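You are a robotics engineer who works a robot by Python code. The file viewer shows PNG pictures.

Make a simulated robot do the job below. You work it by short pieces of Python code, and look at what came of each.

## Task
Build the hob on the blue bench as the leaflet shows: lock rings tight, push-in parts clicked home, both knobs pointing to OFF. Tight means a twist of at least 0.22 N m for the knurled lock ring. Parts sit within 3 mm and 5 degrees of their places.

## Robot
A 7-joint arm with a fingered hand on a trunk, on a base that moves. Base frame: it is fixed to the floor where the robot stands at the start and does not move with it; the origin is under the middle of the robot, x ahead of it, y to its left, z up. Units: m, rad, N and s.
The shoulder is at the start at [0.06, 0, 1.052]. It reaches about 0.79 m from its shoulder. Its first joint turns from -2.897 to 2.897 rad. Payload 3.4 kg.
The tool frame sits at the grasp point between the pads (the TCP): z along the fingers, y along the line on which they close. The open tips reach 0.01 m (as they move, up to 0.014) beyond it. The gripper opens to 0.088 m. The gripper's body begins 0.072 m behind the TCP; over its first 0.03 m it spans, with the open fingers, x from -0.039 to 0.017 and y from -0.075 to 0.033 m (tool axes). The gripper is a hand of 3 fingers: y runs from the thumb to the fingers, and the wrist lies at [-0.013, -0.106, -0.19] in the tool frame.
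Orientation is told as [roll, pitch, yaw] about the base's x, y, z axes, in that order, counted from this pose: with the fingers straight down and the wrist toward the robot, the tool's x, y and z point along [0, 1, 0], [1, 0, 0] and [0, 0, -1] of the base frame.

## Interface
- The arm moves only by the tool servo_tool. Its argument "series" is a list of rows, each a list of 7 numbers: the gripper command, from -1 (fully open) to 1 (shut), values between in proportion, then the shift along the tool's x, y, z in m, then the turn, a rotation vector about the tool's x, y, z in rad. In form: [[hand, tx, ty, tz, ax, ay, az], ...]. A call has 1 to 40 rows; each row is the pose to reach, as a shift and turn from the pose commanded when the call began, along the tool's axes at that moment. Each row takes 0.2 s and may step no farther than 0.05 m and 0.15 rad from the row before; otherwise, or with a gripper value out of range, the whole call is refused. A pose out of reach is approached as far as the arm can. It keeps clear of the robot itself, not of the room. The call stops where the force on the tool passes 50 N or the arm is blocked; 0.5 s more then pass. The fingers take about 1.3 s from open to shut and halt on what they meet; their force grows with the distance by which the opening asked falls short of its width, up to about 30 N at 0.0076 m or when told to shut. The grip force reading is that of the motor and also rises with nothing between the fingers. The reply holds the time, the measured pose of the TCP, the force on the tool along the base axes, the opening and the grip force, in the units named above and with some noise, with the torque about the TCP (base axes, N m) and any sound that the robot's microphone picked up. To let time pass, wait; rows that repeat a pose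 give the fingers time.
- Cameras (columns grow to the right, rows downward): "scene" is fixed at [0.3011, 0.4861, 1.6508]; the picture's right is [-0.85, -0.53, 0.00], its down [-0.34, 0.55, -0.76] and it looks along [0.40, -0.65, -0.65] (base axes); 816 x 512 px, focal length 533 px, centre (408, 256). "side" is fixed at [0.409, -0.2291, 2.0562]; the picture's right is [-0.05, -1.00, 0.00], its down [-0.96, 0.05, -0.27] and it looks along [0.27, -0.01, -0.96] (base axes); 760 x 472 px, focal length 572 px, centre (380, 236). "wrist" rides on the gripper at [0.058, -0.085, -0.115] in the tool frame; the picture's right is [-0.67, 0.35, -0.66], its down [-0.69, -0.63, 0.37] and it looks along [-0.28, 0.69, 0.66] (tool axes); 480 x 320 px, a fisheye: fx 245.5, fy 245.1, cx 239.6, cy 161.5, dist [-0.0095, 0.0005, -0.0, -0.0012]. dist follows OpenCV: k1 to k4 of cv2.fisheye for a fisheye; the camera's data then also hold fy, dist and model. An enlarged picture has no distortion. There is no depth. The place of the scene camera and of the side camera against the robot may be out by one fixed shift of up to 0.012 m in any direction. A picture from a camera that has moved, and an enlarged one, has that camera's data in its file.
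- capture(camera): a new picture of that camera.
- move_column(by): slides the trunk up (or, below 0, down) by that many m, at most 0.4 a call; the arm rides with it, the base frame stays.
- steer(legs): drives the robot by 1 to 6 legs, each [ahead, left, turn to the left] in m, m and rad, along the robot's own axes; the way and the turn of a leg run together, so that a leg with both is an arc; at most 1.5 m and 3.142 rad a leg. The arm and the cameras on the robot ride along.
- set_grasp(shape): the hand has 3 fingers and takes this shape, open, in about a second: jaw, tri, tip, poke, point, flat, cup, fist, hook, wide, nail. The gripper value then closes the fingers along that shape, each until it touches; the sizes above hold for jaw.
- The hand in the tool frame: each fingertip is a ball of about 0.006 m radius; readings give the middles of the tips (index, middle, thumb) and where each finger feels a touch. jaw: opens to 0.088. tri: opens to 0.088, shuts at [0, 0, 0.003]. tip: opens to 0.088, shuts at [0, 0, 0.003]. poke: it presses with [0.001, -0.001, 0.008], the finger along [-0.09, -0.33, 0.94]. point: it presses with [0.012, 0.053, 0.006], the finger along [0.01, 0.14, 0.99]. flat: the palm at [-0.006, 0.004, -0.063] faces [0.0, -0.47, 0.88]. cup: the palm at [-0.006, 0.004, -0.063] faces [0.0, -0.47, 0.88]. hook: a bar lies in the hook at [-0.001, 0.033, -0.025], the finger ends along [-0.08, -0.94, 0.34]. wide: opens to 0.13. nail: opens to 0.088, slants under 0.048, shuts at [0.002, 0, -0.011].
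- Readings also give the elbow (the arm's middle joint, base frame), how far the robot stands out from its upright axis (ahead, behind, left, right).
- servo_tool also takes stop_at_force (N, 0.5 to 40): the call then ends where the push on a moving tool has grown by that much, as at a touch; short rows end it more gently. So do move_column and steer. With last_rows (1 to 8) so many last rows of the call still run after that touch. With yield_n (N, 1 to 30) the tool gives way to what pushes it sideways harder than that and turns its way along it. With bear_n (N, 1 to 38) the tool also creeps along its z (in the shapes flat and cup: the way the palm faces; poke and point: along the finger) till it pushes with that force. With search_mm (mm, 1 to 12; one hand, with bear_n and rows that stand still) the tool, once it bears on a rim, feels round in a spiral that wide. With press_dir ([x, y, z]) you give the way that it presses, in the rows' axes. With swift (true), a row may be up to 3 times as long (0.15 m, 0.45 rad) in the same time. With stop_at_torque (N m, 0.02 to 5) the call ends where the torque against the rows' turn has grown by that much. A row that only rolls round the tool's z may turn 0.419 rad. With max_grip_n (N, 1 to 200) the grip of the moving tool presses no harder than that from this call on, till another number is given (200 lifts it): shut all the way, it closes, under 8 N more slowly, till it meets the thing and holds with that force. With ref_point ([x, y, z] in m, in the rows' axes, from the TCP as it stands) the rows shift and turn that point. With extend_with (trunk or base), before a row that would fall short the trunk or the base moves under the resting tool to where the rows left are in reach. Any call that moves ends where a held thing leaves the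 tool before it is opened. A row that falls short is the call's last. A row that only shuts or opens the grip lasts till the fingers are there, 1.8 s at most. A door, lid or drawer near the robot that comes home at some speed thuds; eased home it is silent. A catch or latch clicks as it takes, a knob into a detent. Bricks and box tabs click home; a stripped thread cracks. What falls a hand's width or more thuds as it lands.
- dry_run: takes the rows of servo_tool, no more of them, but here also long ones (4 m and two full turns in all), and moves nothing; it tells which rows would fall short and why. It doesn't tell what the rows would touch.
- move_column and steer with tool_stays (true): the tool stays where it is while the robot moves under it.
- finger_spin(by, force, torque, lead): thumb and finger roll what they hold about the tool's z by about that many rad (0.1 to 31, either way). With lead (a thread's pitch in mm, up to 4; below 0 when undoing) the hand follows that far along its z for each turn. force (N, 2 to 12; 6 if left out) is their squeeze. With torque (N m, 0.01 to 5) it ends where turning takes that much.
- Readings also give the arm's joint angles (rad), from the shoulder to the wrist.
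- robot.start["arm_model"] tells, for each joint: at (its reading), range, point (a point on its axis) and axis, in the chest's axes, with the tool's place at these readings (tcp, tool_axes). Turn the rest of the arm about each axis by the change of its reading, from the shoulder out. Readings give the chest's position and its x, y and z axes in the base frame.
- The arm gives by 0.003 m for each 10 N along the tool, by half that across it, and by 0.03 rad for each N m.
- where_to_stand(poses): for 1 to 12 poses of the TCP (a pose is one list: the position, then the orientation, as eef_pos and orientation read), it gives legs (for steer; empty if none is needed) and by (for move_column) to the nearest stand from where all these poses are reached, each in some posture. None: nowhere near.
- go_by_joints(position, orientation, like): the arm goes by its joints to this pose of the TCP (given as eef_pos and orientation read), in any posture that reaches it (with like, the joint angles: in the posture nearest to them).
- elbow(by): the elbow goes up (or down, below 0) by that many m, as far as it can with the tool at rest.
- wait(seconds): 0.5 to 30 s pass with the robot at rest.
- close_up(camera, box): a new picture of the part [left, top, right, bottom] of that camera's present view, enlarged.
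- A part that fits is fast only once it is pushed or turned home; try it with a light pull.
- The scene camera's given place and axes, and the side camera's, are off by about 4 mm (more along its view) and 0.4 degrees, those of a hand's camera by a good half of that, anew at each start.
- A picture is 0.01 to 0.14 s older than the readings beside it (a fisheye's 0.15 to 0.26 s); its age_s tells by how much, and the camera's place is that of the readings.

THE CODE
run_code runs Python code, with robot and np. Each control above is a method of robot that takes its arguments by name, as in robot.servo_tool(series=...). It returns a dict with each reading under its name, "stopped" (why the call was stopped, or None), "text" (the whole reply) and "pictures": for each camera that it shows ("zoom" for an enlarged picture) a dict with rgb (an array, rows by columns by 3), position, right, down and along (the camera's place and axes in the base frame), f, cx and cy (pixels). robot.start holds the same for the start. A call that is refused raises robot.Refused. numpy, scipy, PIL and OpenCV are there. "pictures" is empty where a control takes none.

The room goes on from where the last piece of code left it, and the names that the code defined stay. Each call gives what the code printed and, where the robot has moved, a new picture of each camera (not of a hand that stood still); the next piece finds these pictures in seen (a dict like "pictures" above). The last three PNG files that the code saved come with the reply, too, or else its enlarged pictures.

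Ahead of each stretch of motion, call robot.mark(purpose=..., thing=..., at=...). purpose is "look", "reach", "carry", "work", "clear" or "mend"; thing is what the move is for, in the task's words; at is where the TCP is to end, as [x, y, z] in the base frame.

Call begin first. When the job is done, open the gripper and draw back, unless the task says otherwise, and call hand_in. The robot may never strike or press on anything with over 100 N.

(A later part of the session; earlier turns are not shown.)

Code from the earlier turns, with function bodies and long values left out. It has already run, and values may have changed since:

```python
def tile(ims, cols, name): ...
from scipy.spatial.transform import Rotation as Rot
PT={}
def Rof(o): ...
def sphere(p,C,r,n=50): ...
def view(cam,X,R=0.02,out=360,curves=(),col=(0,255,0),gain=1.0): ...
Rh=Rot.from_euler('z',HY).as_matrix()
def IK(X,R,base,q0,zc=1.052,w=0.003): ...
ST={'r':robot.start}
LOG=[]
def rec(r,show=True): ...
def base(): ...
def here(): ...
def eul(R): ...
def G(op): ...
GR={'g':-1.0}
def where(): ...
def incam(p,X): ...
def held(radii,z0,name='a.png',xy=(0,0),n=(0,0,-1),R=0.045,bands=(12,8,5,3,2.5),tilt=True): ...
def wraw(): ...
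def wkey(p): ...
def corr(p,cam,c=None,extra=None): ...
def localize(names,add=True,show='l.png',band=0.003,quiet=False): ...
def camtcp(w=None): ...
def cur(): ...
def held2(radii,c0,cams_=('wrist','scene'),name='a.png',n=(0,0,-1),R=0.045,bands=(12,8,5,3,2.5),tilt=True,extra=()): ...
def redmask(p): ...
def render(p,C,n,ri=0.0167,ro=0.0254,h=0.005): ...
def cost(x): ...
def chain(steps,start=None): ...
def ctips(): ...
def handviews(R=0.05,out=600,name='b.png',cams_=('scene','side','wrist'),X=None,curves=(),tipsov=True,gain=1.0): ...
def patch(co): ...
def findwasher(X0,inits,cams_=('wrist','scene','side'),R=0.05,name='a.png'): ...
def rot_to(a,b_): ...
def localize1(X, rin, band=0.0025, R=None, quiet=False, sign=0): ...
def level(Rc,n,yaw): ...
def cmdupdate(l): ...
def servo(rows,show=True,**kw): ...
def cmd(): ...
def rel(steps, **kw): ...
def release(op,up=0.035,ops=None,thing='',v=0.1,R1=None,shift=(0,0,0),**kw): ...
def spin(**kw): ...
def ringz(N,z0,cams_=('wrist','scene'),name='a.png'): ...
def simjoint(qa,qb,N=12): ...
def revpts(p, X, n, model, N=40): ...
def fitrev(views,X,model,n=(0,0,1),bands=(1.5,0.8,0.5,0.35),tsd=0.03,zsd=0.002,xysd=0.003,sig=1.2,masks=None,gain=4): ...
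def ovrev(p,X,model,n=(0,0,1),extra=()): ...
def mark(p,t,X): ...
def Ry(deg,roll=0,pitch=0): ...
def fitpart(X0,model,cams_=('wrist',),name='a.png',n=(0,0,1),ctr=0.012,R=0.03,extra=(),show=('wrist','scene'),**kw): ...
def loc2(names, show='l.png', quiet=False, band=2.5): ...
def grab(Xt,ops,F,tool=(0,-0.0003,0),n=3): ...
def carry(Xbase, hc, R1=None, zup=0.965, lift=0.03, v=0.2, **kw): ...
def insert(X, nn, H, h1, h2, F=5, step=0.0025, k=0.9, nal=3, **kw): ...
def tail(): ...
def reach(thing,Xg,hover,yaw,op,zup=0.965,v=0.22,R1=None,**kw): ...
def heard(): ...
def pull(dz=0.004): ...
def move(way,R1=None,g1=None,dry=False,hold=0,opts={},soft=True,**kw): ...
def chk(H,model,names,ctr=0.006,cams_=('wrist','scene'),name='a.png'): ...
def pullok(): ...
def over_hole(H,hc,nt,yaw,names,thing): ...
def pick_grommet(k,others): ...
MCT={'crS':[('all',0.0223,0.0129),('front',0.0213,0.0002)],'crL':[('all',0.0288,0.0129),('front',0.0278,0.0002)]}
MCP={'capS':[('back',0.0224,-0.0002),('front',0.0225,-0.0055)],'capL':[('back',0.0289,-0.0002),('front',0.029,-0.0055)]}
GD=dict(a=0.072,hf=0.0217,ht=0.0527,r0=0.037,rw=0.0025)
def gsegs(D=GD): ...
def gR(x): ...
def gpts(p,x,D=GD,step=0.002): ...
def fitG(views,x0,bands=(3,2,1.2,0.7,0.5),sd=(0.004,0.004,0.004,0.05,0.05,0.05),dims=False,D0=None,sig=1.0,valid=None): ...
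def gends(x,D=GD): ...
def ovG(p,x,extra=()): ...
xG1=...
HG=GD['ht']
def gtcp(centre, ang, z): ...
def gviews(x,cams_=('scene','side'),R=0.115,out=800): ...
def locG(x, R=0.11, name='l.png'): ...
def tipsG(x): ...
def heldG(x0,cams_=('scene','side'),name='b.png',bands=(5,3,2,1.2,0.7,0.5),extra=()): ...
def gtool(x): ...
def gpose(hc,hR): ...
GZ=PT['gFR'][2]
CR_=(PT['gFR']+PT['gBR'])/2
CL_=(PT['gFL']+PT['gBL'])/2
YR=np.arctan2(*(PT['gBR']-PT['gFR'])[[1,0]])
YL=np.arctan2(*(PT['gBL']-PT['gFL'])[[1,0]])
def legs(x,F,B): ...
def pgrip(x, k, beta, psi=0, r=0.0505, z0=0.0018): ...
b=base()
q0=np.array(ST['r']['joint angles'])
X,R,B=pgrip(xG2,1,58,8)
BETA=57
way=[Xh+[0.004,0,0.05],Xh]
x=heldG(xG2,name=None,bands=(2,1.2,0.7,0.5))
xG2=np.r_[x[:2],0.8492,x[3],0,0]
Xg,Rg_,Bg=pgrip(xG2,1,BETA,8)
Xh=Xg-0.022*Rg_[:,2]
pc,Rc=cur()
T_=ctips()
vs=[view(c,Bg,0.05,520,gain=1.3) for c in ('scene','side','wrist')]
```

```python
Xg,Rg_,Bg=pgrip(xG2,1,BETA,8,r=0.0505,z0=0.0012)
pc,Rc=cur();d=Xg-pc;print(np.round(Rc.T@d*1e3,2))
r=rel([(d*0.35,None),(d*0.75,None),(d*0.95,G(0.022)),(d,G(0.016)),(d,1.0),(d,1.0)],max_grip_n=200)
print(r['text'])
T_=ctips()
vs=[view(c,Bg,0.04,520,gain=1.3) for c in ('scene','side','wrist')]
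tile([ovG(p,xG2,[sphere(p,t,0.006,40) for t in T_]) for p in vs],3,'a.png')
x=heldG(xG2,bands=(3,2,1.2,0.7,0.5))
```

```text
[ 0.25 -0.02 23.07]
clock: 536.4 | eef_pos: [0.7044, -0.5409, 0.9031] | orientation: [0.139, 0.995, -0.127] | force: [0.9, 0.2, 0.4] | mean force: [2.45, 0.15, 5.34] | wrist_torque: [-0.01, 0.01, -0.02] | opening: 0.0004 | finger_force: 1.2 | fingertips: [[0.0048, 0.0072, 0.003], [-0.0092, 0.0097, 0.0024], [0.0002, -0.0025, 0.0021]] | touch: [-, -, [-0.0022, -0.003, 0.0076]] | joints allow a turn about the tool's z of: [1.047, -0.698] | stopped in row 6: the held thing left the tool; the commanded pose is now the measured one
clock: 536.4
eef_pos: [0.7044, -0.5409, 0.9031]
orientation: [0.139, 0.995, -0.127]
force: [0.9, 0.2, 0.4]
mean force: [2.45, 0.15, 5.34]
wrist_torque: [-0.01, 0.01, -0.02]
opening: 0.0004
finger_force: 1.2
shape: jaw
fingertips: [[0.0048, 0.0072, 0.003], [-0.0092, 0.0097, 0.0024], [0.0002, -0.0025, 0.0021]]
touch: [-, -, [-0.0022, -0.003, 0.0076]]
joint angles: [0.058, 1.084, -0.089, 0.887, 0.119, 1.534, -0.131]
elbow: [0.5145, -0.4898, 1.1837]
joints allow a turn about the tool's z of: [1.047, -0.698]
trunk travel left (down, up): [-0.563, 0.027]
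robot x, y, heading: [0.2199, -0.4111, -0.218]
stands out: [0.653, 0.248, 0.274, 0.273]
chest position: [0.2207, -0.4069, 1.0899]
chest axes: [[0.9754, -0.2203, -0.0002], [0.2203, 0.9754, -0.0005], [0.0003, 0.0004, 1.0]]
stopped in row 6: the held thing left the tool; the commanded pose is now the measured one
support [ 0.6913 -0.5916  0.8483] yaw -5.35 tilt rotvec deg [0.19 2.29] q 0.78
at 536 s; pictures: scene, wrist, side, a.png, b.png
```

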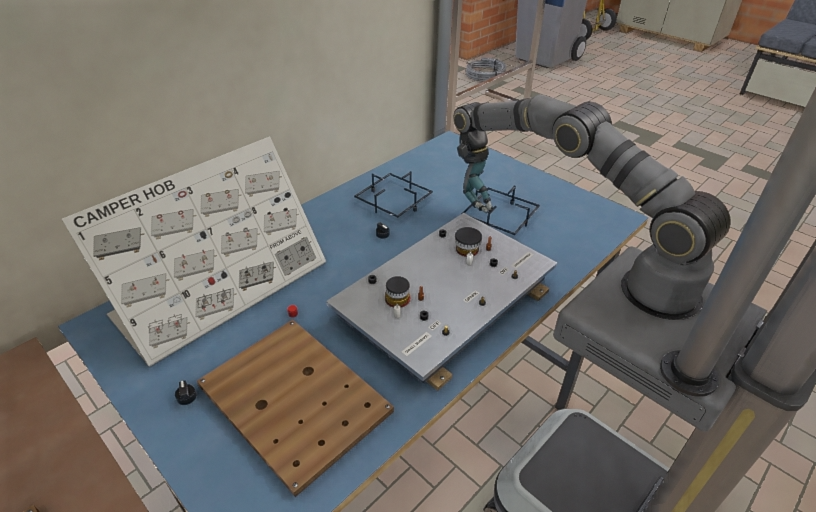

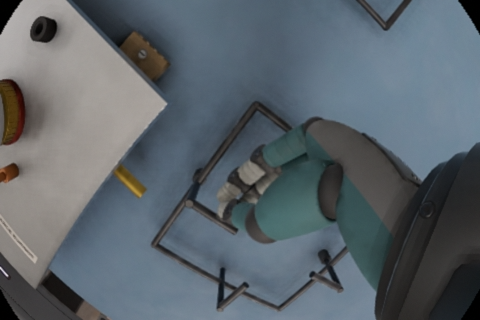

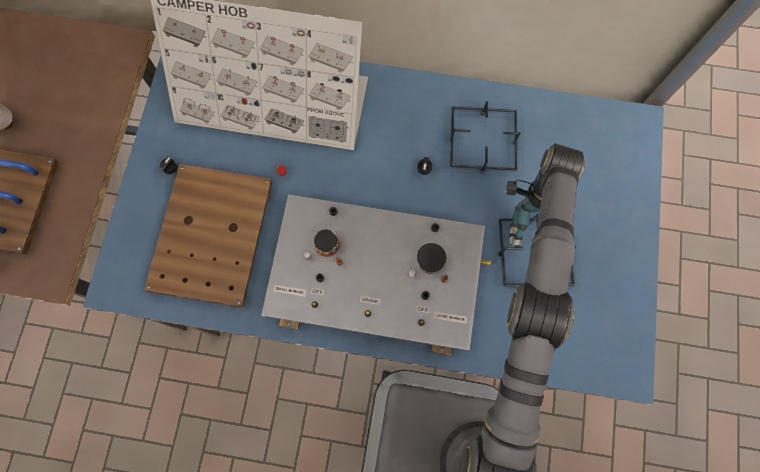

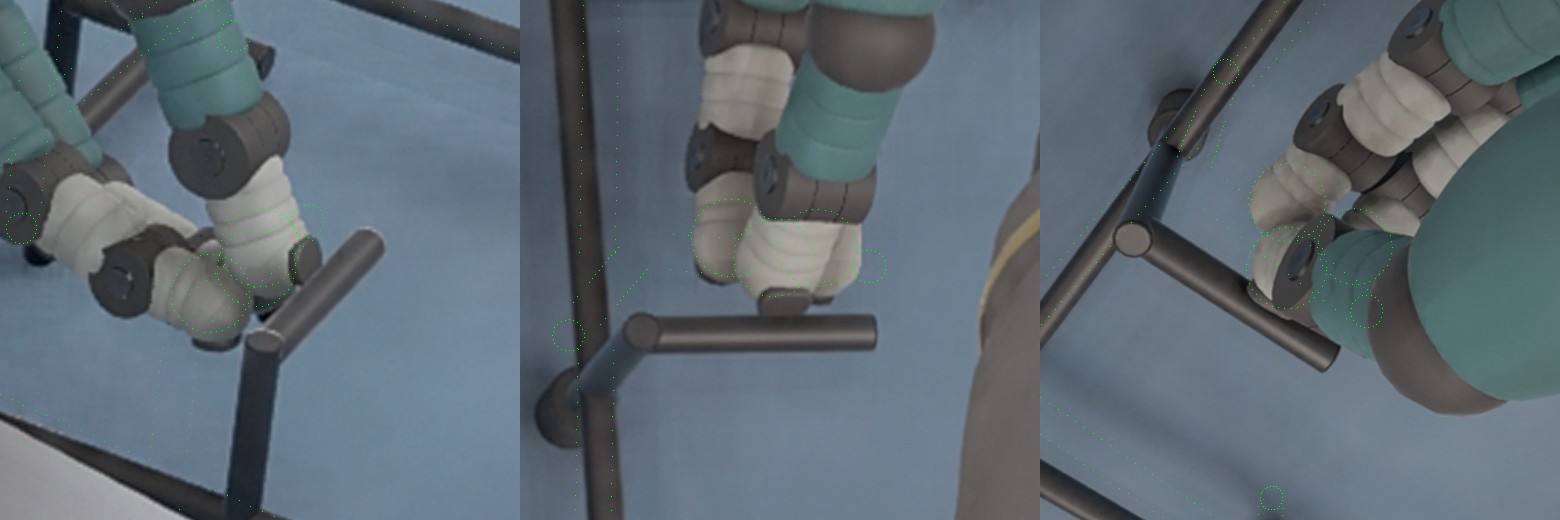

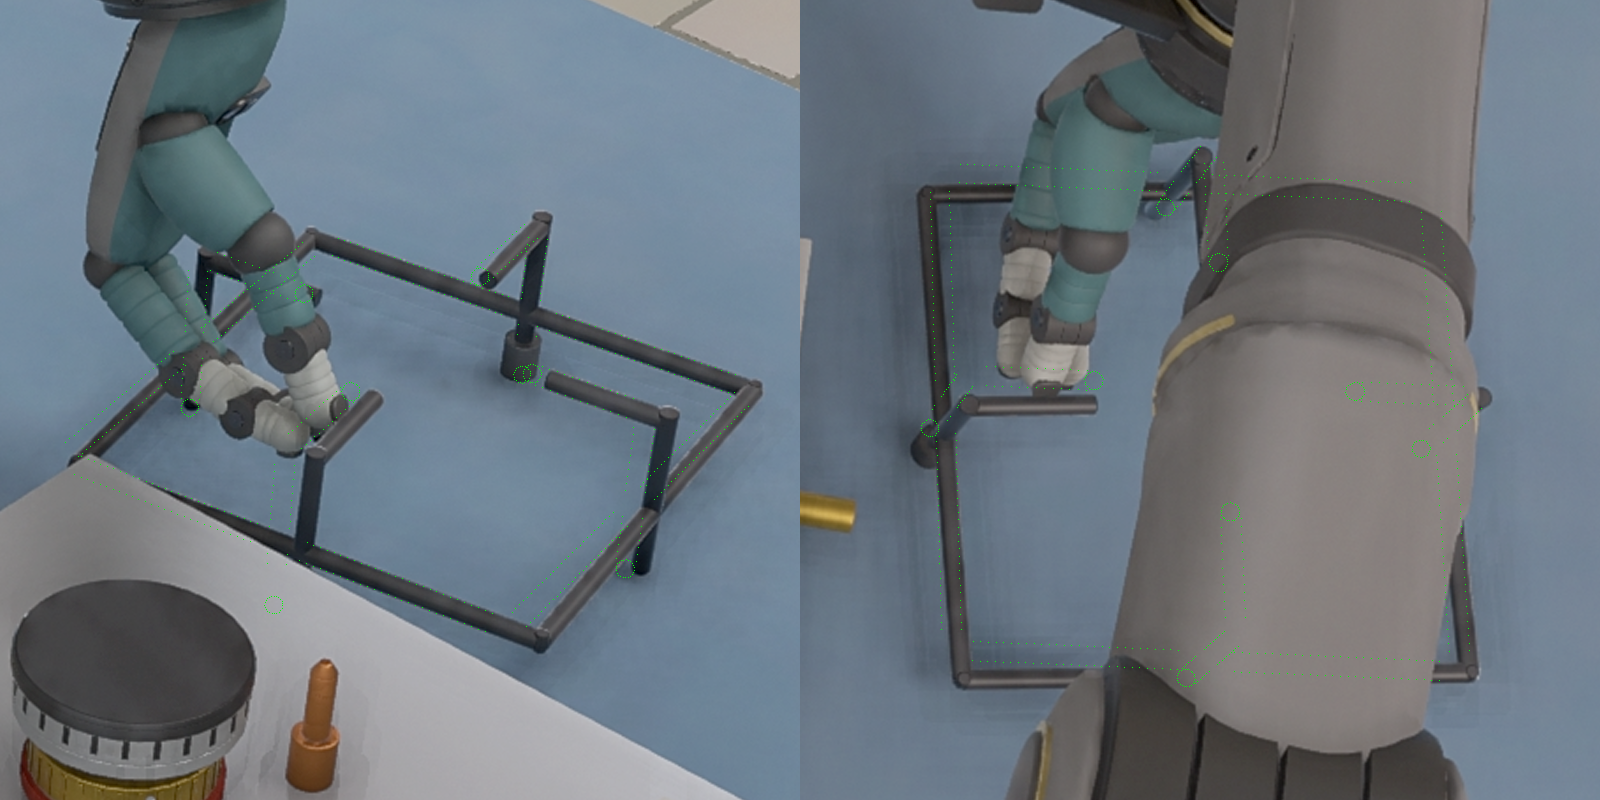

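```python
x0=np.r_[0.686,-0.591,0.8492,np.radians(-1.5),0,0]
vs=gviews(x0);x,q_=fitG(vs,x0,bands=(8,5,3,2,1.2,0.7,0.5),sd=(0.01,0.01,0.0005,0.1,0.003,0.003));print(x,np.degrees(x[3]),q_)
tile([ovG(p,x) for p in vs],2,'b.png');xG2n=x
for i,e in enumerate(LOG):
    if e.get('finger_force',0)>3:
        F=np.array(e.get('mean force',e['force']));ft=np.array(e['fingertips'])*1e3
        tl=[l for l in e['text'].split('\n') if l.startswith(('stopped','heard'))]
        print(i,e['shape'],'op',e['opening'],'N',e['finger_force'],'F',np.round(F,1),'Fz',e['force'][2],'idx',ft[0].round(1).tolist(),'th',ft[2].round(1).tolist(),e.get('kw'),[t[:50] for t in tl])
```

```text
[-0.9, -29.3, 3.0] {} []
29 tip op 0.0455 N 3.8 F [-0.4 -0.1  0.3] Fz 0.3 idx [0.0, 29.4, 2.9] th [-0.9, -29.3, 3.0] {'stop_at_force': 3} []
33 tip op 0.0481 N 5.8 F [-1.  -0.1 11.2] Fz 12.0 idx [0.0, 30.1, 2.8] th [-0.3, -31.0, 2.8] {'max_grip_n': 5} []
38 tip op 0.0461 N 5.0 F [-0.2  0.1  5.3] Fz 8.0 idx [-0.1, 29.7, 4.1] th [0.1, -29.5, 3.5] {'max_grip_n': 5} []
40 tip op 0.0456 N 3.6 F [1.3 1.4 3.1] Fz 3.1 idx [-0.3, 28.9, 3.3] th [1.1, -29.1, 3.0] {} []
45 tip op 0.0446 N 3.2 F [0.3 0.3 0.2] Fz 0.2 idx [-0.8, 27.2, 2.8] th [0.2, -31.2, 2.8] {'stop_at_force': 2.5} []
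48 tip op 0.0408 N 8.1 F [ 0.2 -0.3 -0.1] Fz -0.5 idx [0.7, 25.4, 3.4] th [0.4, -28.4, 3.2] {'max_grip_n': 8} []
49 tip op 0.0406 N 8.2 F [ 0.1 -0.1 -0.5] Fz -0.5 idx [0.7, 25.4, 3.4] th [0.4, -28.4, 3.2] {} []
50 tip op 0.0406 N 8.0 F [ 0.   1.1 -0.8] Fz -0.8 idx [0.7, 25.4, 3.4] th [0.4, -28.4, 3.2] {} []
51 tip op 0.0404 N 7.9 F [ 1.4 -1.4 -3.2] Fz -3.2 idx [0.7, 25.4, 3.4] th [0.7, -28.5, 2.5] {'stop_at_force': 3} ['stopped in row 12: the force on the tool changed b']
58 tip op 0.0401 N 8.1 F [ 0.4 -0.2 -0.1] Fz -0.3 idx [0.2, 25.0, 3.1] th [0.2, -28.2, 2.0] {'max_grip_n': 8} []
59 tip op 0.0395 N 7.4 F [ 0.4  0.3 -0.1] Fz -0.1 idx [0.2, 25.0, 3.1] th [-1.8, -28.2, 1.6] {} []
60 tip op 0.0395 N 8.2 F [ 0.6 -0.8 -0.9] Fz -0.9 idx [0.2, 25.0, 3.1] th [-1.8, -28.2, 1.6] None []
61 tip op 0.0395 N 8.2 F [-0.4  0.4 -0.7] Fz -0.7 idx [0.2, 25.0, 3.1] th [-1.8, -28.2, 1.6] None []
62 tip op 0.0395 N 7.9 F [ 0.9  0.  -1.4] Fz -1.4 idx [0.2, 25.0, 3.1] th [-1.8, -28.2, 1.6] {} []
63 tip op 0.0399 N 7.8 F [0.1 0.9 1.1] Fz 1.1 idx [0.2, 25.0, 3.1] th [0.3, -28.5, 2.3] {'stop_at_force': 3} ['stopped in row 9: the force on the tool changed by']
67 tip op 0.0111 N 13.7 F [ 0.1 -0.1  0.4] Fz 0.0 idx [2.9, 8.4, 3.2] th [0.1, -10.1, 1.9] {'max_grip_n': 14} []
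68 tip op 0.0108 N 13.9 F [-0.3  0.5 -0.6] Fz -0.6 idx [2.9, 8.4, 3.2] th [2.2, -10.0, 1.5] {} []
69 tip op 0.0111 N 14.0 F [-1.2  2.4  3.7] Fz 3.7 idx [2.9, 8.4, 3.2] th [2.9, -10.5, 0.6] {'stop_at_force': 6} ['heard: snap']
70 tip op 0.011 N 14.5 F [-2.   1.3 -2.1] Fz -2.1 idx [3.2, 7.7, 3.2] th [3.9, -10.4, 2.4] {} []
73 tip op 0.0136 N 14.1 F [ 0.3 -0.1 -0.1] Fz -0.4 idx [3.2, 9.3, 1.9] th [0.6, -10.4, 1.3] {'max_grip_n': 14} []
74 tip op 0.011 N 13.6 F [0.2 0.5 0.1] Fz 0.1 idx [1.7, 9.3, 2.3] th [0.9, -10.1, 1.8] {} []
75 tip op 0.0111 N 13.9 F [-1.4  2.   4.1] Fz 4.1 idx [1.7, 9.3, 2.3] th [-0.1, -10.4, 1.3] {'stop_at_force': 8} ['heard: snap']
76 tip op 0.0111 N 13.8 F [-1.   1.9 -1.8] Fz -2.8 idx [1.7, 9.3, 2.3] th [-0.1, -10.4, 1.3] {} []
79 tip op 0.0125 N 13.8 F [ 0.4 -0.4 -0.1] Fz -0.5 idx [3.2, 9.3, 2.2] th [-0.3, -9.9, 0.7] {'max_grip_n': 14} []
80 tip op 0.0105 N 13.8 F [0.6 0.3 0.5] Fz 0.5 idx [2.2, 7.4, 2.4] th [1.9, -9.8, 1.8] {} []
81 tip op 0.0111 N 13.7 F [ 0.7 -0.8 -0.1] Fz -0.1 idx [2.2, 7.4, 2.4] th [2.3, -9.9, 1.6] {'stop_at_force': 8} ['stopped in row 9: the force on the tool changed by']
82 tip op 0.0084 N 16.9 F [ 1.4 -2.   4.9] Fz 4.9 idx [1.0, 8.1, 3.5] th [0.3, -8.9, 1.2] {'stop_at_force': 14, 'max_grip_n': 17} ['heard: snap']
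83 tip op 0.008 N 16.7 F [ 0.2 -1.8 -3.2] Fz -3.0 idx [1.0, 8.1, 3.5] th [0.8, -8.8, 1.9] {} []
86 tip op 0.0092 N 12.7 F [-0.1 -0.1  0.1] Fz -0.4 idx [0.2, 9.8, 2.6] th [-0.5, -8.0, 1.8] {'max_grip_n': 15} []
87 tip op 0.0084 N 7.3 F [0.2 0.7 0.2] Fz 0.2 idx [-0.4, 11.7, 2.7] th [-0.1, -9.2, 1.6] {} []
88 tip op 0.0076 N 14.7 F [ 0.2 -0.9  1.3] Fz 1.3 idx [-0.3, 9.8, 2.8] th [0.4, -7.5, 1.9] {'stop_at_force': 5} ['stopped in row 9: the force on the tool changed by']
89 tip op 0.0084 N 15.3 F [ 2.3 -0.6  3.1] Fz 3.1 idx [1.0, 9.6, 3.5] th [-4.9, -6.8, 0.8] {'stop_at_force': 14} []
91 tip op 0.0047 N 8.2 F [ 1.  -0.8  0.8] Fz 0.8 idx [0.2, 6.3, 3.2] th [-0.5, -8.3, 2.0] {'max_grip_n': 8} []
92 tip op 0.0053 N 7.8 F [ 0.5 -0.4  2.3] Fz 2.3 idx [1.2, 6.9, 3.3] th [-0.5, -8.3, 2.0] {'stop_at_force': 11} ['stopped in row 7: the force on the tool changed by']
93 tip op 0.005 N 7.9 F [ 0.6 -1.4  0.3] Fz 0.5 idx [1.2, 6.9, 3.3] th [-0.5, -8.3, 2.0] {} []
94 tip op 0.0049 N 8.1 F [ 0.4 -0.9 -2.9] Fz -2.2 idx [0.7, 7.0, 4.0] th [1.4, -8.1, 2.0] {} []
97 tip op 0.0063 N 6.4 F [ 0.  0. -0.] Fz 0.2 idx [1.5, 7.1, 3.3] th [0.2, -7.9, 2.0] {'max_grip_n': 8} []
98 tip op 0.0047 N 7.9 F [0.9 1.2 8.8] Fz 8.8 idx [1.2, 6.3, 2.5] th [0.2, -7.9, 2.0] {'stop_at_force': 10} []
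101 tip op 0.0153 N 11.9 F [-0.   0.1 -0. ] Fz -0.1 idx [1.7, 11.6, 2.8] th [-0.1, -10.7, 2.4] {'max_grip_n': 12} []
102 tip op 0.0149 N 11.7 F [0.  0.5 0. ] Fz 0.0 idx [0.2, 11.2, 2.7] th [0.2, -11.3, 2.2] {} []
103 tip op 0.0153 N 12.1 F [ 3.3 -0.1  7. ] Fz 7.0 idx [-0.3, 11.6, 3.2] th [-0.5, -10.8, 1.1] {'stop_at_force': 11} ['heard: snap']
104 tip op 0.0152 N 12.3 F [ 1.4  1.5 -1.8] Fz -2.5 idx [-0.1, 10.5, 3.1] th [0.3, -12.0, 1.6] {} []
107 tip op 0.0176 N 5.7 F [0.3 0.2 0.1] Fz 0.5 idx [1.5, 12.3, 3.2] th [-0.2, -12.7, 2.3] {'max_grip_n': 12} []
108 tip op 0.0148 N 5.4 F [-0.4 -1.  -0.1] Fz -0.1 idx [1.5, 12.3, 3.2] th [0.4, -14.0, 2.0] {} []
109 tip op 0.0144 N 12.1 F [ 0.3 -0.8  7. ] Fz 7.0 idx [0.6, 10.5, 2.8] th [0.2, -10.5, 1.7] {'stop_at_force': 11} ['heard: snap']
110 tip op 0.0127 N 12.0 F [ 0.  -2.2 -1.9] Fz -3.2 idx [2.3, 11.9, 3.5] th [0.8, -10.9, 2.5] {} []
113 tip op 0.0145 N 11.7 F [0.2 0.  0.2] Fz 1.0 idx [-0.4, 12.1, 3.9] th [1.4, -12.5, 2.0] {'max_grip_n': 12} []
114 tip op 0.0139 N 5.4 F [-0.2  0.2  0.5] Fz 0.5 idx [-0.4, 12.1, 3.9] th [-0.1, -13.2, 2.0] {} []
115 tip op 0.0122 N 11.8 F [ 1.  -1.5  6.4] Fz 6.4 idx [0.4, 9.7, 3.3] th [-0.2, -12.4, 1.7] {'stop_at_force': 11} ['heard: snap']
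116 tip op 0.0121 N 12.0 F [ 0.5 -1.7 -1.4] Fz -2.9 idx [0.5, 11.4, 3.6] th [-0.2, -12.4, 1.7] {} []
119 tip op 0.0163 N 11.9 F [ 0.2  0.  -0. ] Fz 0.0 idx [-0.9, 11.1, 2.4] th [-0.8, -11.7, 0.9] {'max_grip_n': 12} []
120 tip op 0.0163 N 12.4 F [-0.7  0.7 -1.5] Fz -1.5 idx [0.2, 11.1, 3.5] th [-0.8, -11.7, 0.9] {} []
121 tip op 0.0164 N 11.8 F [-0.9  1.7  8.1] Fz 8.1 idx [1.1, 10.4, 1.9] th [-0.8, -11.7, 0.9] {'stop_at_force': 11} ['heard: snap']
122 tip op 0.0162 N 12.1 F [-0.   1.4 -2. ] Fz -2.3 idx [1.1, 10.4, 1.9] th [-0.8, -11.7, 0.9] {} []
125 tip op 0.0374 N 10.0 F [-0.2 -0.2 -0. ] Fz 1.0 idx [0.1, 23.9, 2.6] th [-0.7, -27.0, 2.8] {'max_grip_n': 10} []
126 tip op 0.0372 N 10.0 F [0.2 0.  0.2] Fz 0.2 idx [0.1, 23.9, 2.6] th [-0.7, -27.0, 2.8] {} []
127 tip op 0.0374 N 10.0 F [ 1.4 -3.   1.6] Fz 1.6 idx [0.1, 23.9, 2.6] th [-0.2, -25.9, 2.0] {'stop_at_force': 7} []
128 tip op 0.0375 N 10.0 F [-0.1 -0.7  2.3] Fz 2.3 idx [0.1, 23.9, 2.6] th [-0.6, -26.4, 2.9] {'stop_at_force': 8} ['stopped in row 4: the force on the tool changed by']
131 tip op 0.0523 N 9.8 F [ 0.1  0.1 -0.4] Fz 0.5 idx [0.3, 30.9, 2.8] th [-0.4, -31.5, 2.3] {'max_grip_n': 10} []
132 tip op 0.0522 N 9.5 F [-0.2  0.3 -0.7] Fz -0.7 idx [0.3, 30.9, 2.8] th [-0.4, -31.5, 2.3] {} []
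133 tip op 0.0513 N 10.2 F [ 1.4 -0.5  6. ] Fz 6.0 idx [0.3, 30.9, 2.8] th [-0.4, -31.5, 2.3] {'stop_at_force': 7} []
136 tip op 0.0401 N 7.8 F [-0.3  0.2  0.1] Fz -1.0 idx [0.0, 25.1, 3.6] th [-0.6, -28.9, 3.1] {'max_grip_n': 8} []
137 tip op 0.0394 N 7.9 F [ 0.9  0.9 -0.8] Fz -0.8 idx [0.0, 24.6, 3.3] th [-0.6, -28.9, 3.1] {} []
138 tip op 0.0394 N 8.6 F [0.1 0.4 2.9] Fz 2.9 idx [0.0, 24.6, 3.3] th [-0.6, -28.9, 3.1] {'stop_at_force': 4} []
141 tip op 0.0552 N 9.5 F [ 0.3 -0.1  0.1] Fz -0.2 idx [-0.6, 31.5, 2.6] th [1.1, -33.9, 2.7] {'max_grip_n': 10} []
142 tip op 0.0547 N 10.2 F [-0.1 -1.  -1.5] Fz -1.5 idx [-0.6, 31.5, 2.6] th [1.1, -33.9, 2.7] {} []
143 tip op 0.0537 N 10.1 F [ 0.1 -0.3  1.8] Fz 1.8 idx [-0.6, 31.5, 2.6] th [-0.5, -33.3, 3.2] {'stop_at_force': 4} []
148 tip op 0.0334 N 12.8 F [0.6 0.2 0.1] Fz -0.6 idx [-0.4, 23.3, 2.5] th [0.2, -24.3, 2.2] {'max_grip_n': 13} []
149 tip op 0.033 N 12.6 F [-0.6 -0.3 -1.7] Fz -1.7 idx [-1.0, 23.1, 3.7] th [-0.2, -23.0, 1.6] {} []
150 tip op 0.033 N 13.2 F [-0.1 -0.2 -1.9] Fz -2.9 idx [-1.0, 23.1, 3.7] th [-0.2, -23.0, 1.6] None []
at 536 s; pictures: b.png
```

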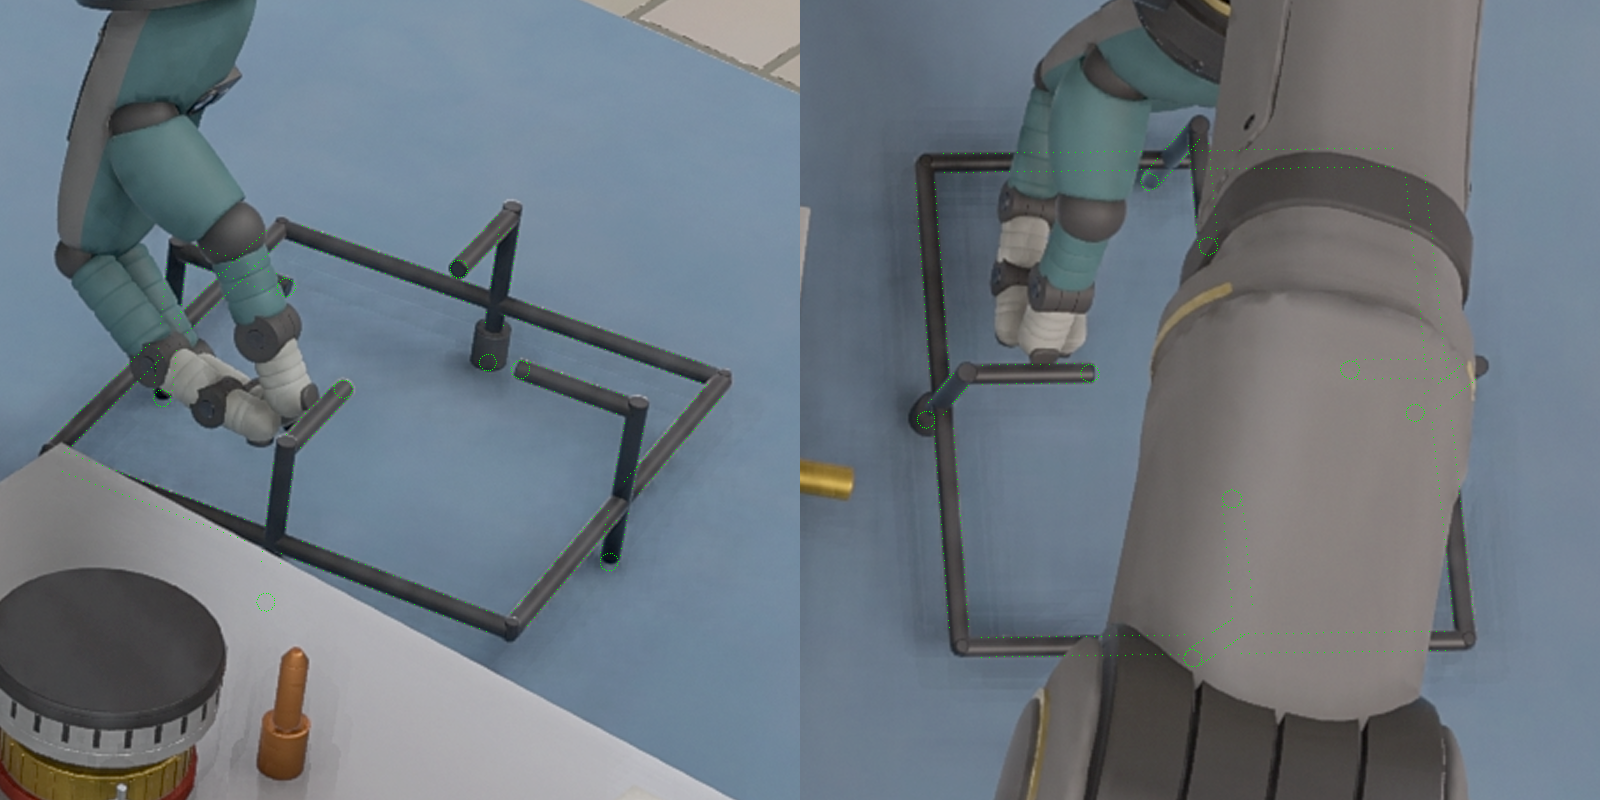

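```python
xG2=np.r_[xG2n[:2],0.8492,xG2n[3],0,0];print(xG2,np.degrees(xG2[3]))
def lgrip(x,k,p=15,below=0.0015,xo=0.0):
    # lengthwise tip pinch; k quarter turns from the support's own -x bar; hand leans by p (thumb lower)
    Rg=gR(x)@Rot.from_euler('z',k*np.pi/2).as_matrix();R=Rg@Rof([0,-np.radians(p),0])
    xi=-(GD['r0']-0.006);xt=-(GD['a']+GD['rw']+0.006);hi=HG-below;ht=hi-(xi-xt)*np.tan(np.radians(p))
    M=x[:3]+Rg@np.array([(xi+xt)/2,0,(hi+ht)/2])
    return M-R@np.array([xo,-0.0005,0.0027]),R
b=base();q=np.array(ST['r']['joint angles'])
for zc in (1.09,1.0):
    for x,p in ((xG2+[0,0,0.05,0,0,0],15),(xG2,15),(xG2+[0,0,0.12,0,0,0],19),(np.r_[CR_[:2],0.969,YR,0,0],19),(np.r_[CR_[:2],0.9096,YR,0,0],19)):
        X,R=lgrip(x,0,p);q,e1,e2=IK(X,R,b,q,zc=zc);print(zc,np.round(X,3),np.round(q,2).tolist(),round(e1*1e3,1),round(e2,3))
Xg,Rg_=lgrip(xG2,0);p0,Rc=cmd()
way=[p0-0.014*Rc[:,2]+[0,0,0.004],p0+[0.012,0,0.05],Xg+[0,0,0.052]]
rows=move(way,R1=Rg_,g1=G(0.06),rot=(0.2,1.0),gr=(0.3,1.0),v=0.16,w=0.72,blend=0.03,dry=True)
```

```text
[ 0.6882 -0.5903  0.8492 -0.036   0.      0.    ] -2.0643388925066515
1.09 [ 0.632 -0.588  0.946] [0.06, 0.14, -0.44, 2.44, 1.93, 0.6, -2.41] 0.0 0.0
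1.09 [ 0.632 -0.588  0.896] [0.06, 0.35, -0.43, 2.43, 2.17, 0.74, -2.62] 0.0 0.0
1.09 [ 0.632 -0.588  1.014] [0.1, -0.1, -0.41, 2.44, 1.65, 0.53, -2.12] 0.0 0.0
1.09 [ 0.614 -0.346  1.014] [-0.91, -0.27, -0.15, 2.57, 1.65, -0.65, -1.18] 9.7 0.051
1.09 [ 0.614 -0.346  0.955] [-1.79, -0.0, -1.02, 2.57, 1.37, -0.66, -0.79] 16.4 0.08
1.0 [ 0.632 -0.588  0.946] [-0.78, -0.41, -1.15, 2.37, 0.66, 0.23, -1.26] 0.0 0.0
1.0 [ 0.632 -0.588  0.896] [-1.12, -0.56, -1.5, 2.42, 0.59, 0.03, -1.35] 0.0 0.0
1.0 [ 0.632 -0.588  1.014] [-0.55, -0.49, -0.88, 2.29, 0.39, 0.35, -0.93] 0.0 0.0
1.0 [ 0.614 -0.346  1.014] [0.41, -0.88, 0.81, 2.47, 0.47, 0.43, 0.16] 0.0 0.0
1.0 [ 0.614 -0.346  0.955] [0.39, -0.74, 0.95, 2.57, 0.12, 0.22, 0.57] 3.9 0.021
17 every row is in reach
at 536 s; pictures: scene, wrist, side
```

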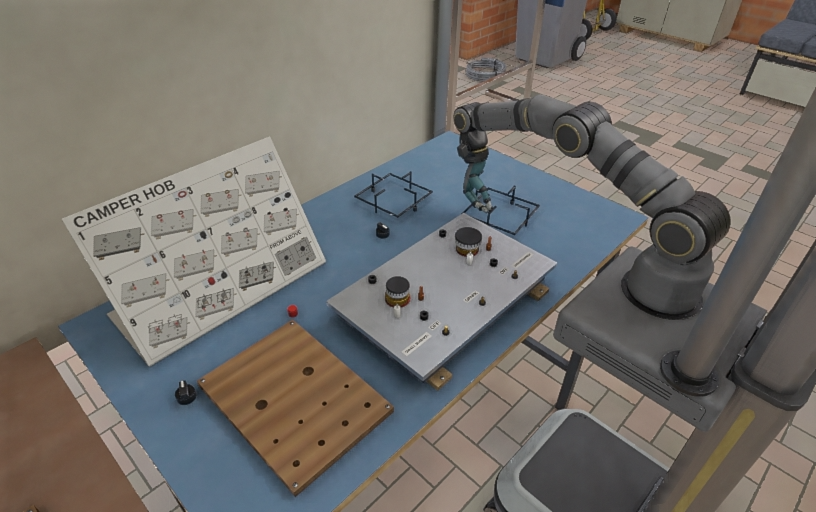

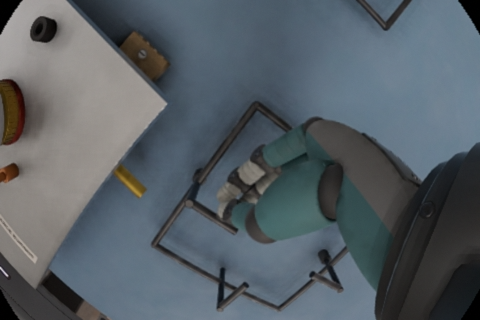

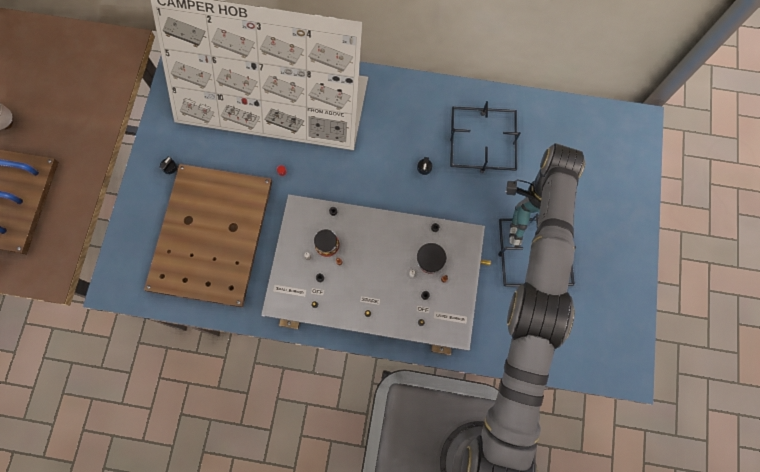

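```python
b=base()
for zc in (1.09,0.98):
    q=np.array(ST['r']['joint angles'])
    for x,k,p in ((xG2+[0,0,0.05,0,0,0],1,15),(xG2,1,15),(xG2+[0,0,0.12,0,0,0],1,19),(np.r_[CR_[:2],0.969,YR,0,0],1,19),(np.r_[CR_[:2],0.9096,YR,0,0],1,19),(xG1,-1,15),(xG1+[-0.03,0,0.12,0,0,0],-1,19),(np.r_[CL_[:2],0.969,YL,0,0],1,19),(np.r_[CL_[:2],0.9096,YL,0,0],1,19)):
        X,R=lgrip(x,k,p);q,e1,e2=IK(X,R,b,q,zc=zc);print(zc,np.round(X,3),np.round(eul(R),2),np.round(q,2).tolist(),round(e1*1e3,1),round(e2,3))
Xg,Rg_=lgrip(xG2,1);p0,Rc=cmd()
way=[p0-0.014*Rc[:,2]+[0,0,0.004],p0+[0.012,0,0.06],Xg+[0,0,0.055]]
rows=move(way,R1=Rg_,g1=G(0.06),rot=(0.2,1.0),gr=(0.3,1.0),v=0.16,w=0.72,blend=0.03,dry=True)
```

```text
1.09 [ 0.686 -0.646  0.946] [ 0.   -0.26  1.53] [0.69, 1.19, 0.46, 0.73, 0.31, 1.8, -2.15] 0.0 0.0
1.09 [ 0.686 -0.646  0.896] [ 0.   -0.26  1.53] [0.68, 1.28, 0.44, 0.72, 0.29, 1.74, -2.2] 0.0 0.0
1.09 [ 0.686 -0.647  1.014] [-0.   -0.33  1.53] [0.67, 1.19, 0.51, 0.54, 0.38, 2.0, -2.02] 0.0 0.0
1.09 [ 0.657 -0.413  1.014] [ 0.   -0.33  1.35] [0.74, 0.41, 0.64, 1.9, 0.79, 1.2, -2.1] 0.0 0.0
1.09 [ 0.657 -0.413  0.955] [ 0.   -0.33  1.35] [0.7, 0.56, 0.61, 1.92, 0.77, 1.07, -2.21] 0.0 0.0
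1.09 [ 0.902 -0.5    0.896] [ 0.   -0.26 -0.11] [0.33, 0.96, 0.58, 1.42, 1.16, -0.24, -1.57] 0.0 0.0
1.09 [ 0.872 -0.499  1.014] [ 0.   -0.33 -0.11] [0.49, 0.62, 0.71, 1.64, 1.52, -0.23, -1.83] 0.0 0.0
1.09 [ 0.703 -0.201  1.014] [ 0.   -0.33  1.35] [0.25, 0.53, 0.76, 1.79, 0.87, 0.74, -1.81] 0.0 0.0
1.09 [ 0.703 -0.201  0.955] [ 0.   -0.33  1.35] [0.24, 0.68, 0.75, 1.82, 0.88, 0.63, -1.96] 0.0 0.0
0.98 [ 0.686 -0.646  0.946] [ 0.   -0.26  1.53] [0.75, 1.18, 0.93, 0.52, 0.02, 2.01, -1.86] 0.7 0.004
0.98 [ 0.686 -0.646  0.896] [ 0.   -0.26  1.53] [0.8, 1.21, 0.91, 0.66, -0.0, 1.89, -1.94] 0.0 0.0
0.98 [ 0.686 -0.647  1.014] [-0.   -0.33  1.53] [0.84, 1.11, 1.15, 0.57, 0.0, 2.01, -1.72] 13.0 0.076
0.98 [ 0.657 -0.413  1.014] [ 0.   -0.33  1.35] [1.3, 0.72, 1.55, 1.73, 0.26, 1.2, -1.48] 0.0 0.0
0.98 [ 0.657 -0.413  0.955] [ 0.   -0.33  1.35] [1.27, 0.8, 1.46, 1.84, 0.21, 1.08, -1.57] 0.0 0.0
0.98 [ 0.902 -0.5    0.896] [ 0.   -0.26 -0.11] [-0.09, 0.65, -0.04, 1.4, 0.26, 0.19, -0.27] 0.0 0.0
0.98 [ 0.872 -0.499  1.014] [ 0.   -0.33 -0.11] [-0.13, 0.38, -0.09, 1.47, 0.22, 0.33, -0.22] 0.0 0.0
0.98 [ 0.703 -0.201  1.014] [ 0.   -0.33  1.35] [-0.04, 0.28, 0.4, 1.63, 0.94, 1.03, -1.6] 0.0 0.0
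0.98 [ 0.703 -0.201  0.955] [ 0.   -0.33  1.35] [-0.03, 0.35, 0.41, 1.73, 1.01, 0.92, -1.76] 0.0 0.0
25 every row is in reach
at 536 s; pictures: scene, wrist, side
```

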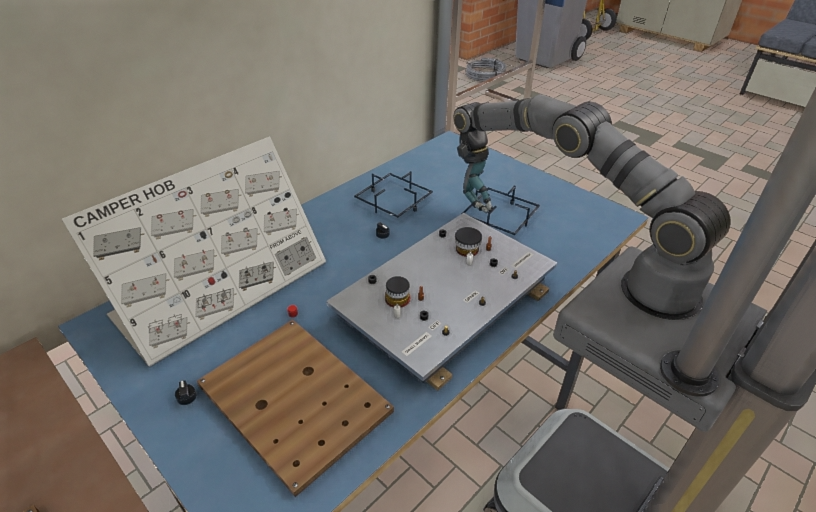

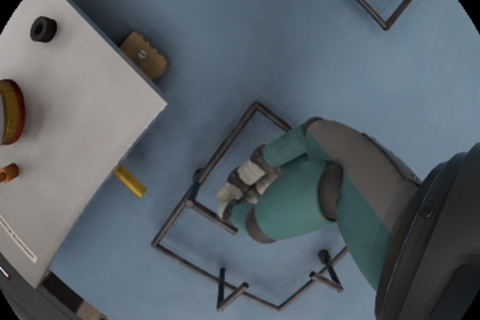

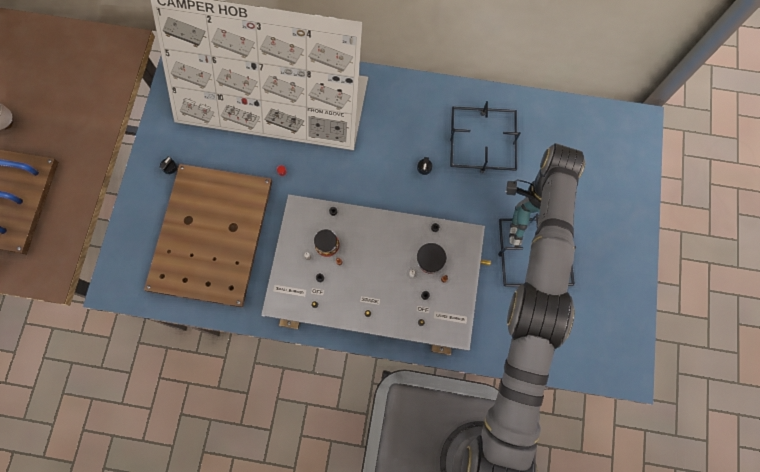

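```python
mark('mend','pan support',Xg)
r=move(way,R1=Rg_,g1=G(0.06),rot=(0.2,1.0),gr=(0.3,1.0),v=0.16,w=0.72,blend=0.03)
rec(robot.set_grasp(shape='tip'));GR['g']=-1;LOG[-1]['reset']=True;cmdupdate(LOG[-1])
x=heldG(xG2,name=None,bands=(2,1.2,0.7,0.5));xG2=np.r_[x[:2],0.8492,x[3],0,0]
Xg,Rg_=lgrip(xG2,1);mark('reach','pan support',Xg)
r=move([Xg+[0,0,0.016]],R1=Rg_,g1=G(0.054),gr=(0,0.7),v=0.06,hold=1)
locG(xG2)
pc,Rc=cur();print('tcp vs goal (tool axes)',np.round(Rc.T@(pc-Xg-[0,0,0.016])*1e3,2),'arm reading',np.round(Rc.T@(here()[0]-Xg-[0,0,0.016])*1e3,2),'rot',np.degrees(Rot.from_matrix(Rc@Rg_.T).as_rotvec()).round(2))
T_=ctips();tipsG(xG2)
vs=[view(c,Xg+[0,0,0.008],0.045,520,gain=1.3) for c in ('scene','side','wrist')]
tile([ovG(p,xG2,[sphere(p,t,0.006,40) for t in T_]) for p in vs],3,'a.png')
```

```text
clock: 541.5 | eef_pos: [0.6845, -0.6473, 0.9528] | orientation: [0.002, -0.262, 1.529] | force: [0.0, 0.4, 0.5] | wrist_torque: [0.04, -0.02, 0.03] | opening: 0.0606 | finger_force: 0.0 | fingertips: [[0.0052, 0.0367, 0.0037], [-0.0091, 0.0354, 0.0034], [-0.0005, -0.0359, 0.0032]] | joints allow a turn about the tool's z of: [4.363, -0.175]
clock: 542.4 | eef_pos: [0.6845, -0.6472, 0.9528] | orientation: [0.004, -0.26, 1.529] | force: [0.5, 1.3, -0.1] | wrist_torque: [0.02, -0.02, -0.03] | opening: 0.0817 | finger_force: 0.1 | fingertips: [[-0.0006, 0.0492, 0.0022], [-0.0082, -0.0027, -0.0381], [0.0003, -0.0495, 0.0008]]
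support [ 0.6879 -0.5903  0.849 ] yaw -1.79 tilt rotvec deg [-0.01 -0.03] q 0.81
clock: 544.6 | eef_pos: [0.6871, -0.6457, 0.9121] | orientation: [-0.003, -0.267, 1.54] | force: [-0.4, 0.1, 0.3] | wrist_torque: [0.02, 0.0, 0.01] | opening: 0.0556 | finger_force: 0.0 | fingertips: [[-0.0001, 0.0325, 0.0023], [-0.0067, -0.003, -0.0403], [0.0001, -0.0343, 0.0035]] | joints allow a turn about the tool's z of: [4.538, -0.175]
support fit q 0.83 corr [ 0.15 -0.2   0.82 -0.13 -1.41  0.37]
tcp vs goal (tool axes) [-0.77  1.42  0.63] arm reading [-0.93  0.57  0.34] rot [ 0.22 -0.16 -0.03]
tips in the support frame (mm) [[0.9, -22.5, 69.2], [0.7, -86.7, 50.5]] bar height 52.5
at 545 s; pictures: scene, wrist, side, l.png, a.png
```

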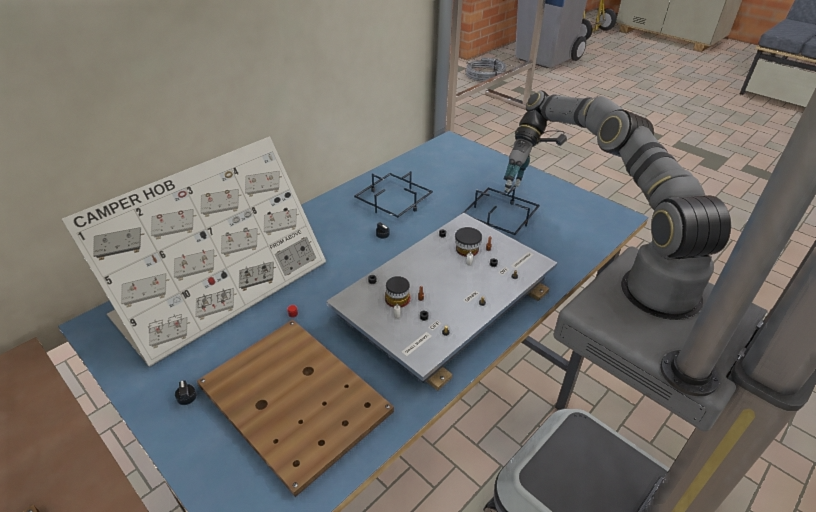

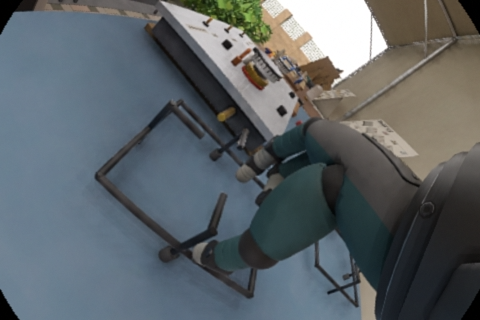

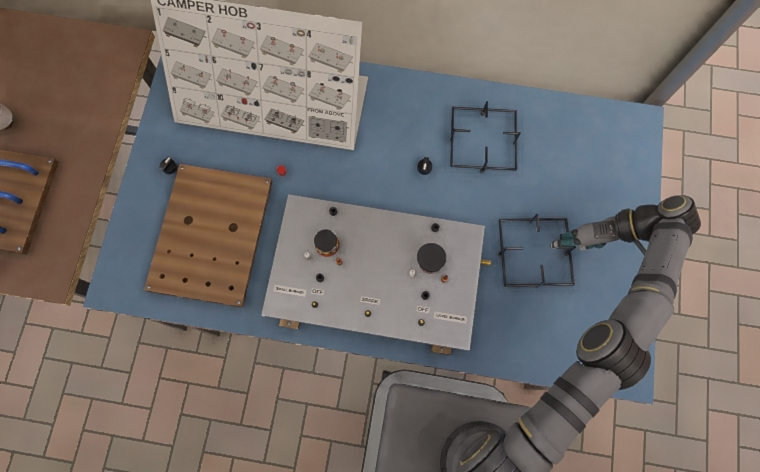

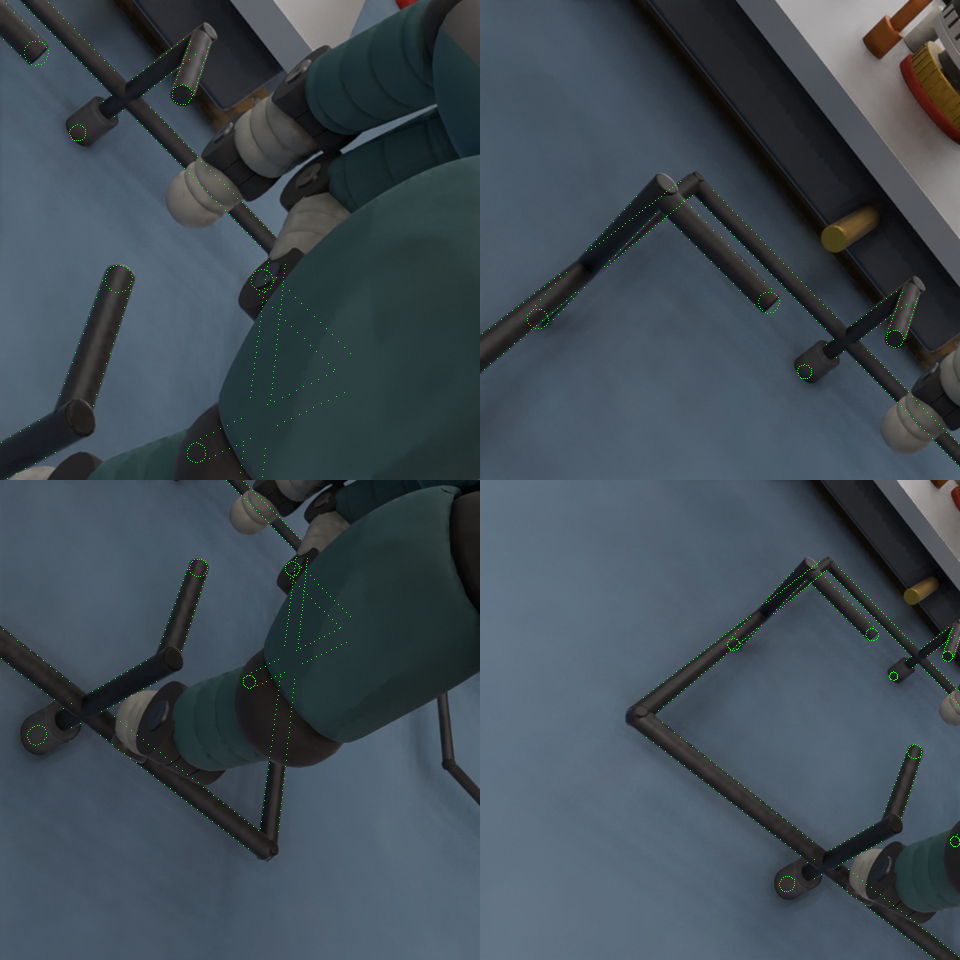

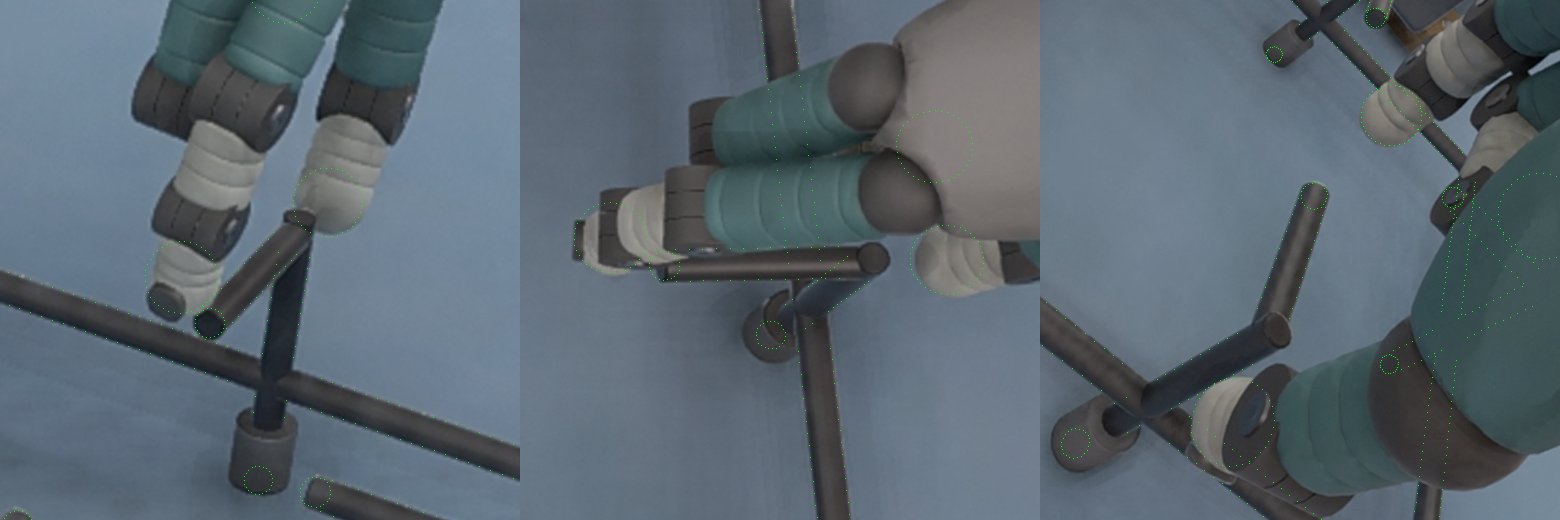

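```python
Xg,Rg_=lgrip(xG2,1,below=0.0018,xo=0.0002)
pc,Rc=cur();d=Xg-pc;print(np.round(d*1e3,2))
r=rel([(d*[0.7,0.7,0.3],None),(d*[1,1,0.75],G(0.051)),(d,G(0.045)),(d,G(0.045))])
locG(xG2,name=None);T_=ctips();tipsG(xG2)
vs=[view(c,Xg,0.04,520,gain=1.3) for c in ('scene','side','wrist')]
tile([ovG(p,xG2,[sphere(p,t,0.006,40) for t in T_]) for p in vs],3,'a.png')
```

```text
[ -0.62  -1.52 -16.07]
clock: 545.9 | eef_pos: [0.687, -0.6493, 0.897] | orientation: [-0.003, -0.267, 1.54] | force: [0.2, 0.0, -0.2] | wrist_torque: [0.0, -0.02, 0.02] | opening: 0.0449 | finger_force: 0.1 | fingertips: [[0.0005, 0.0284, 0.0025], [-0.0069, -0.0028, -0.0394], [-0.0003, -0.0292, 0.0027]] | joints allow a turn about the tool's z of: [4.538, -0.175]
support fit q 0.82 corr [ 0.4  -1.84  1.18 -0.56 -0.21 -0.07]
tips in the support frame (mm) [[-0.0, -28.4, 52.2], [0.8, -83.9, 36.8]] bar height 52.5
at 546 s; pictures: scene, wrist, side, a.png
```

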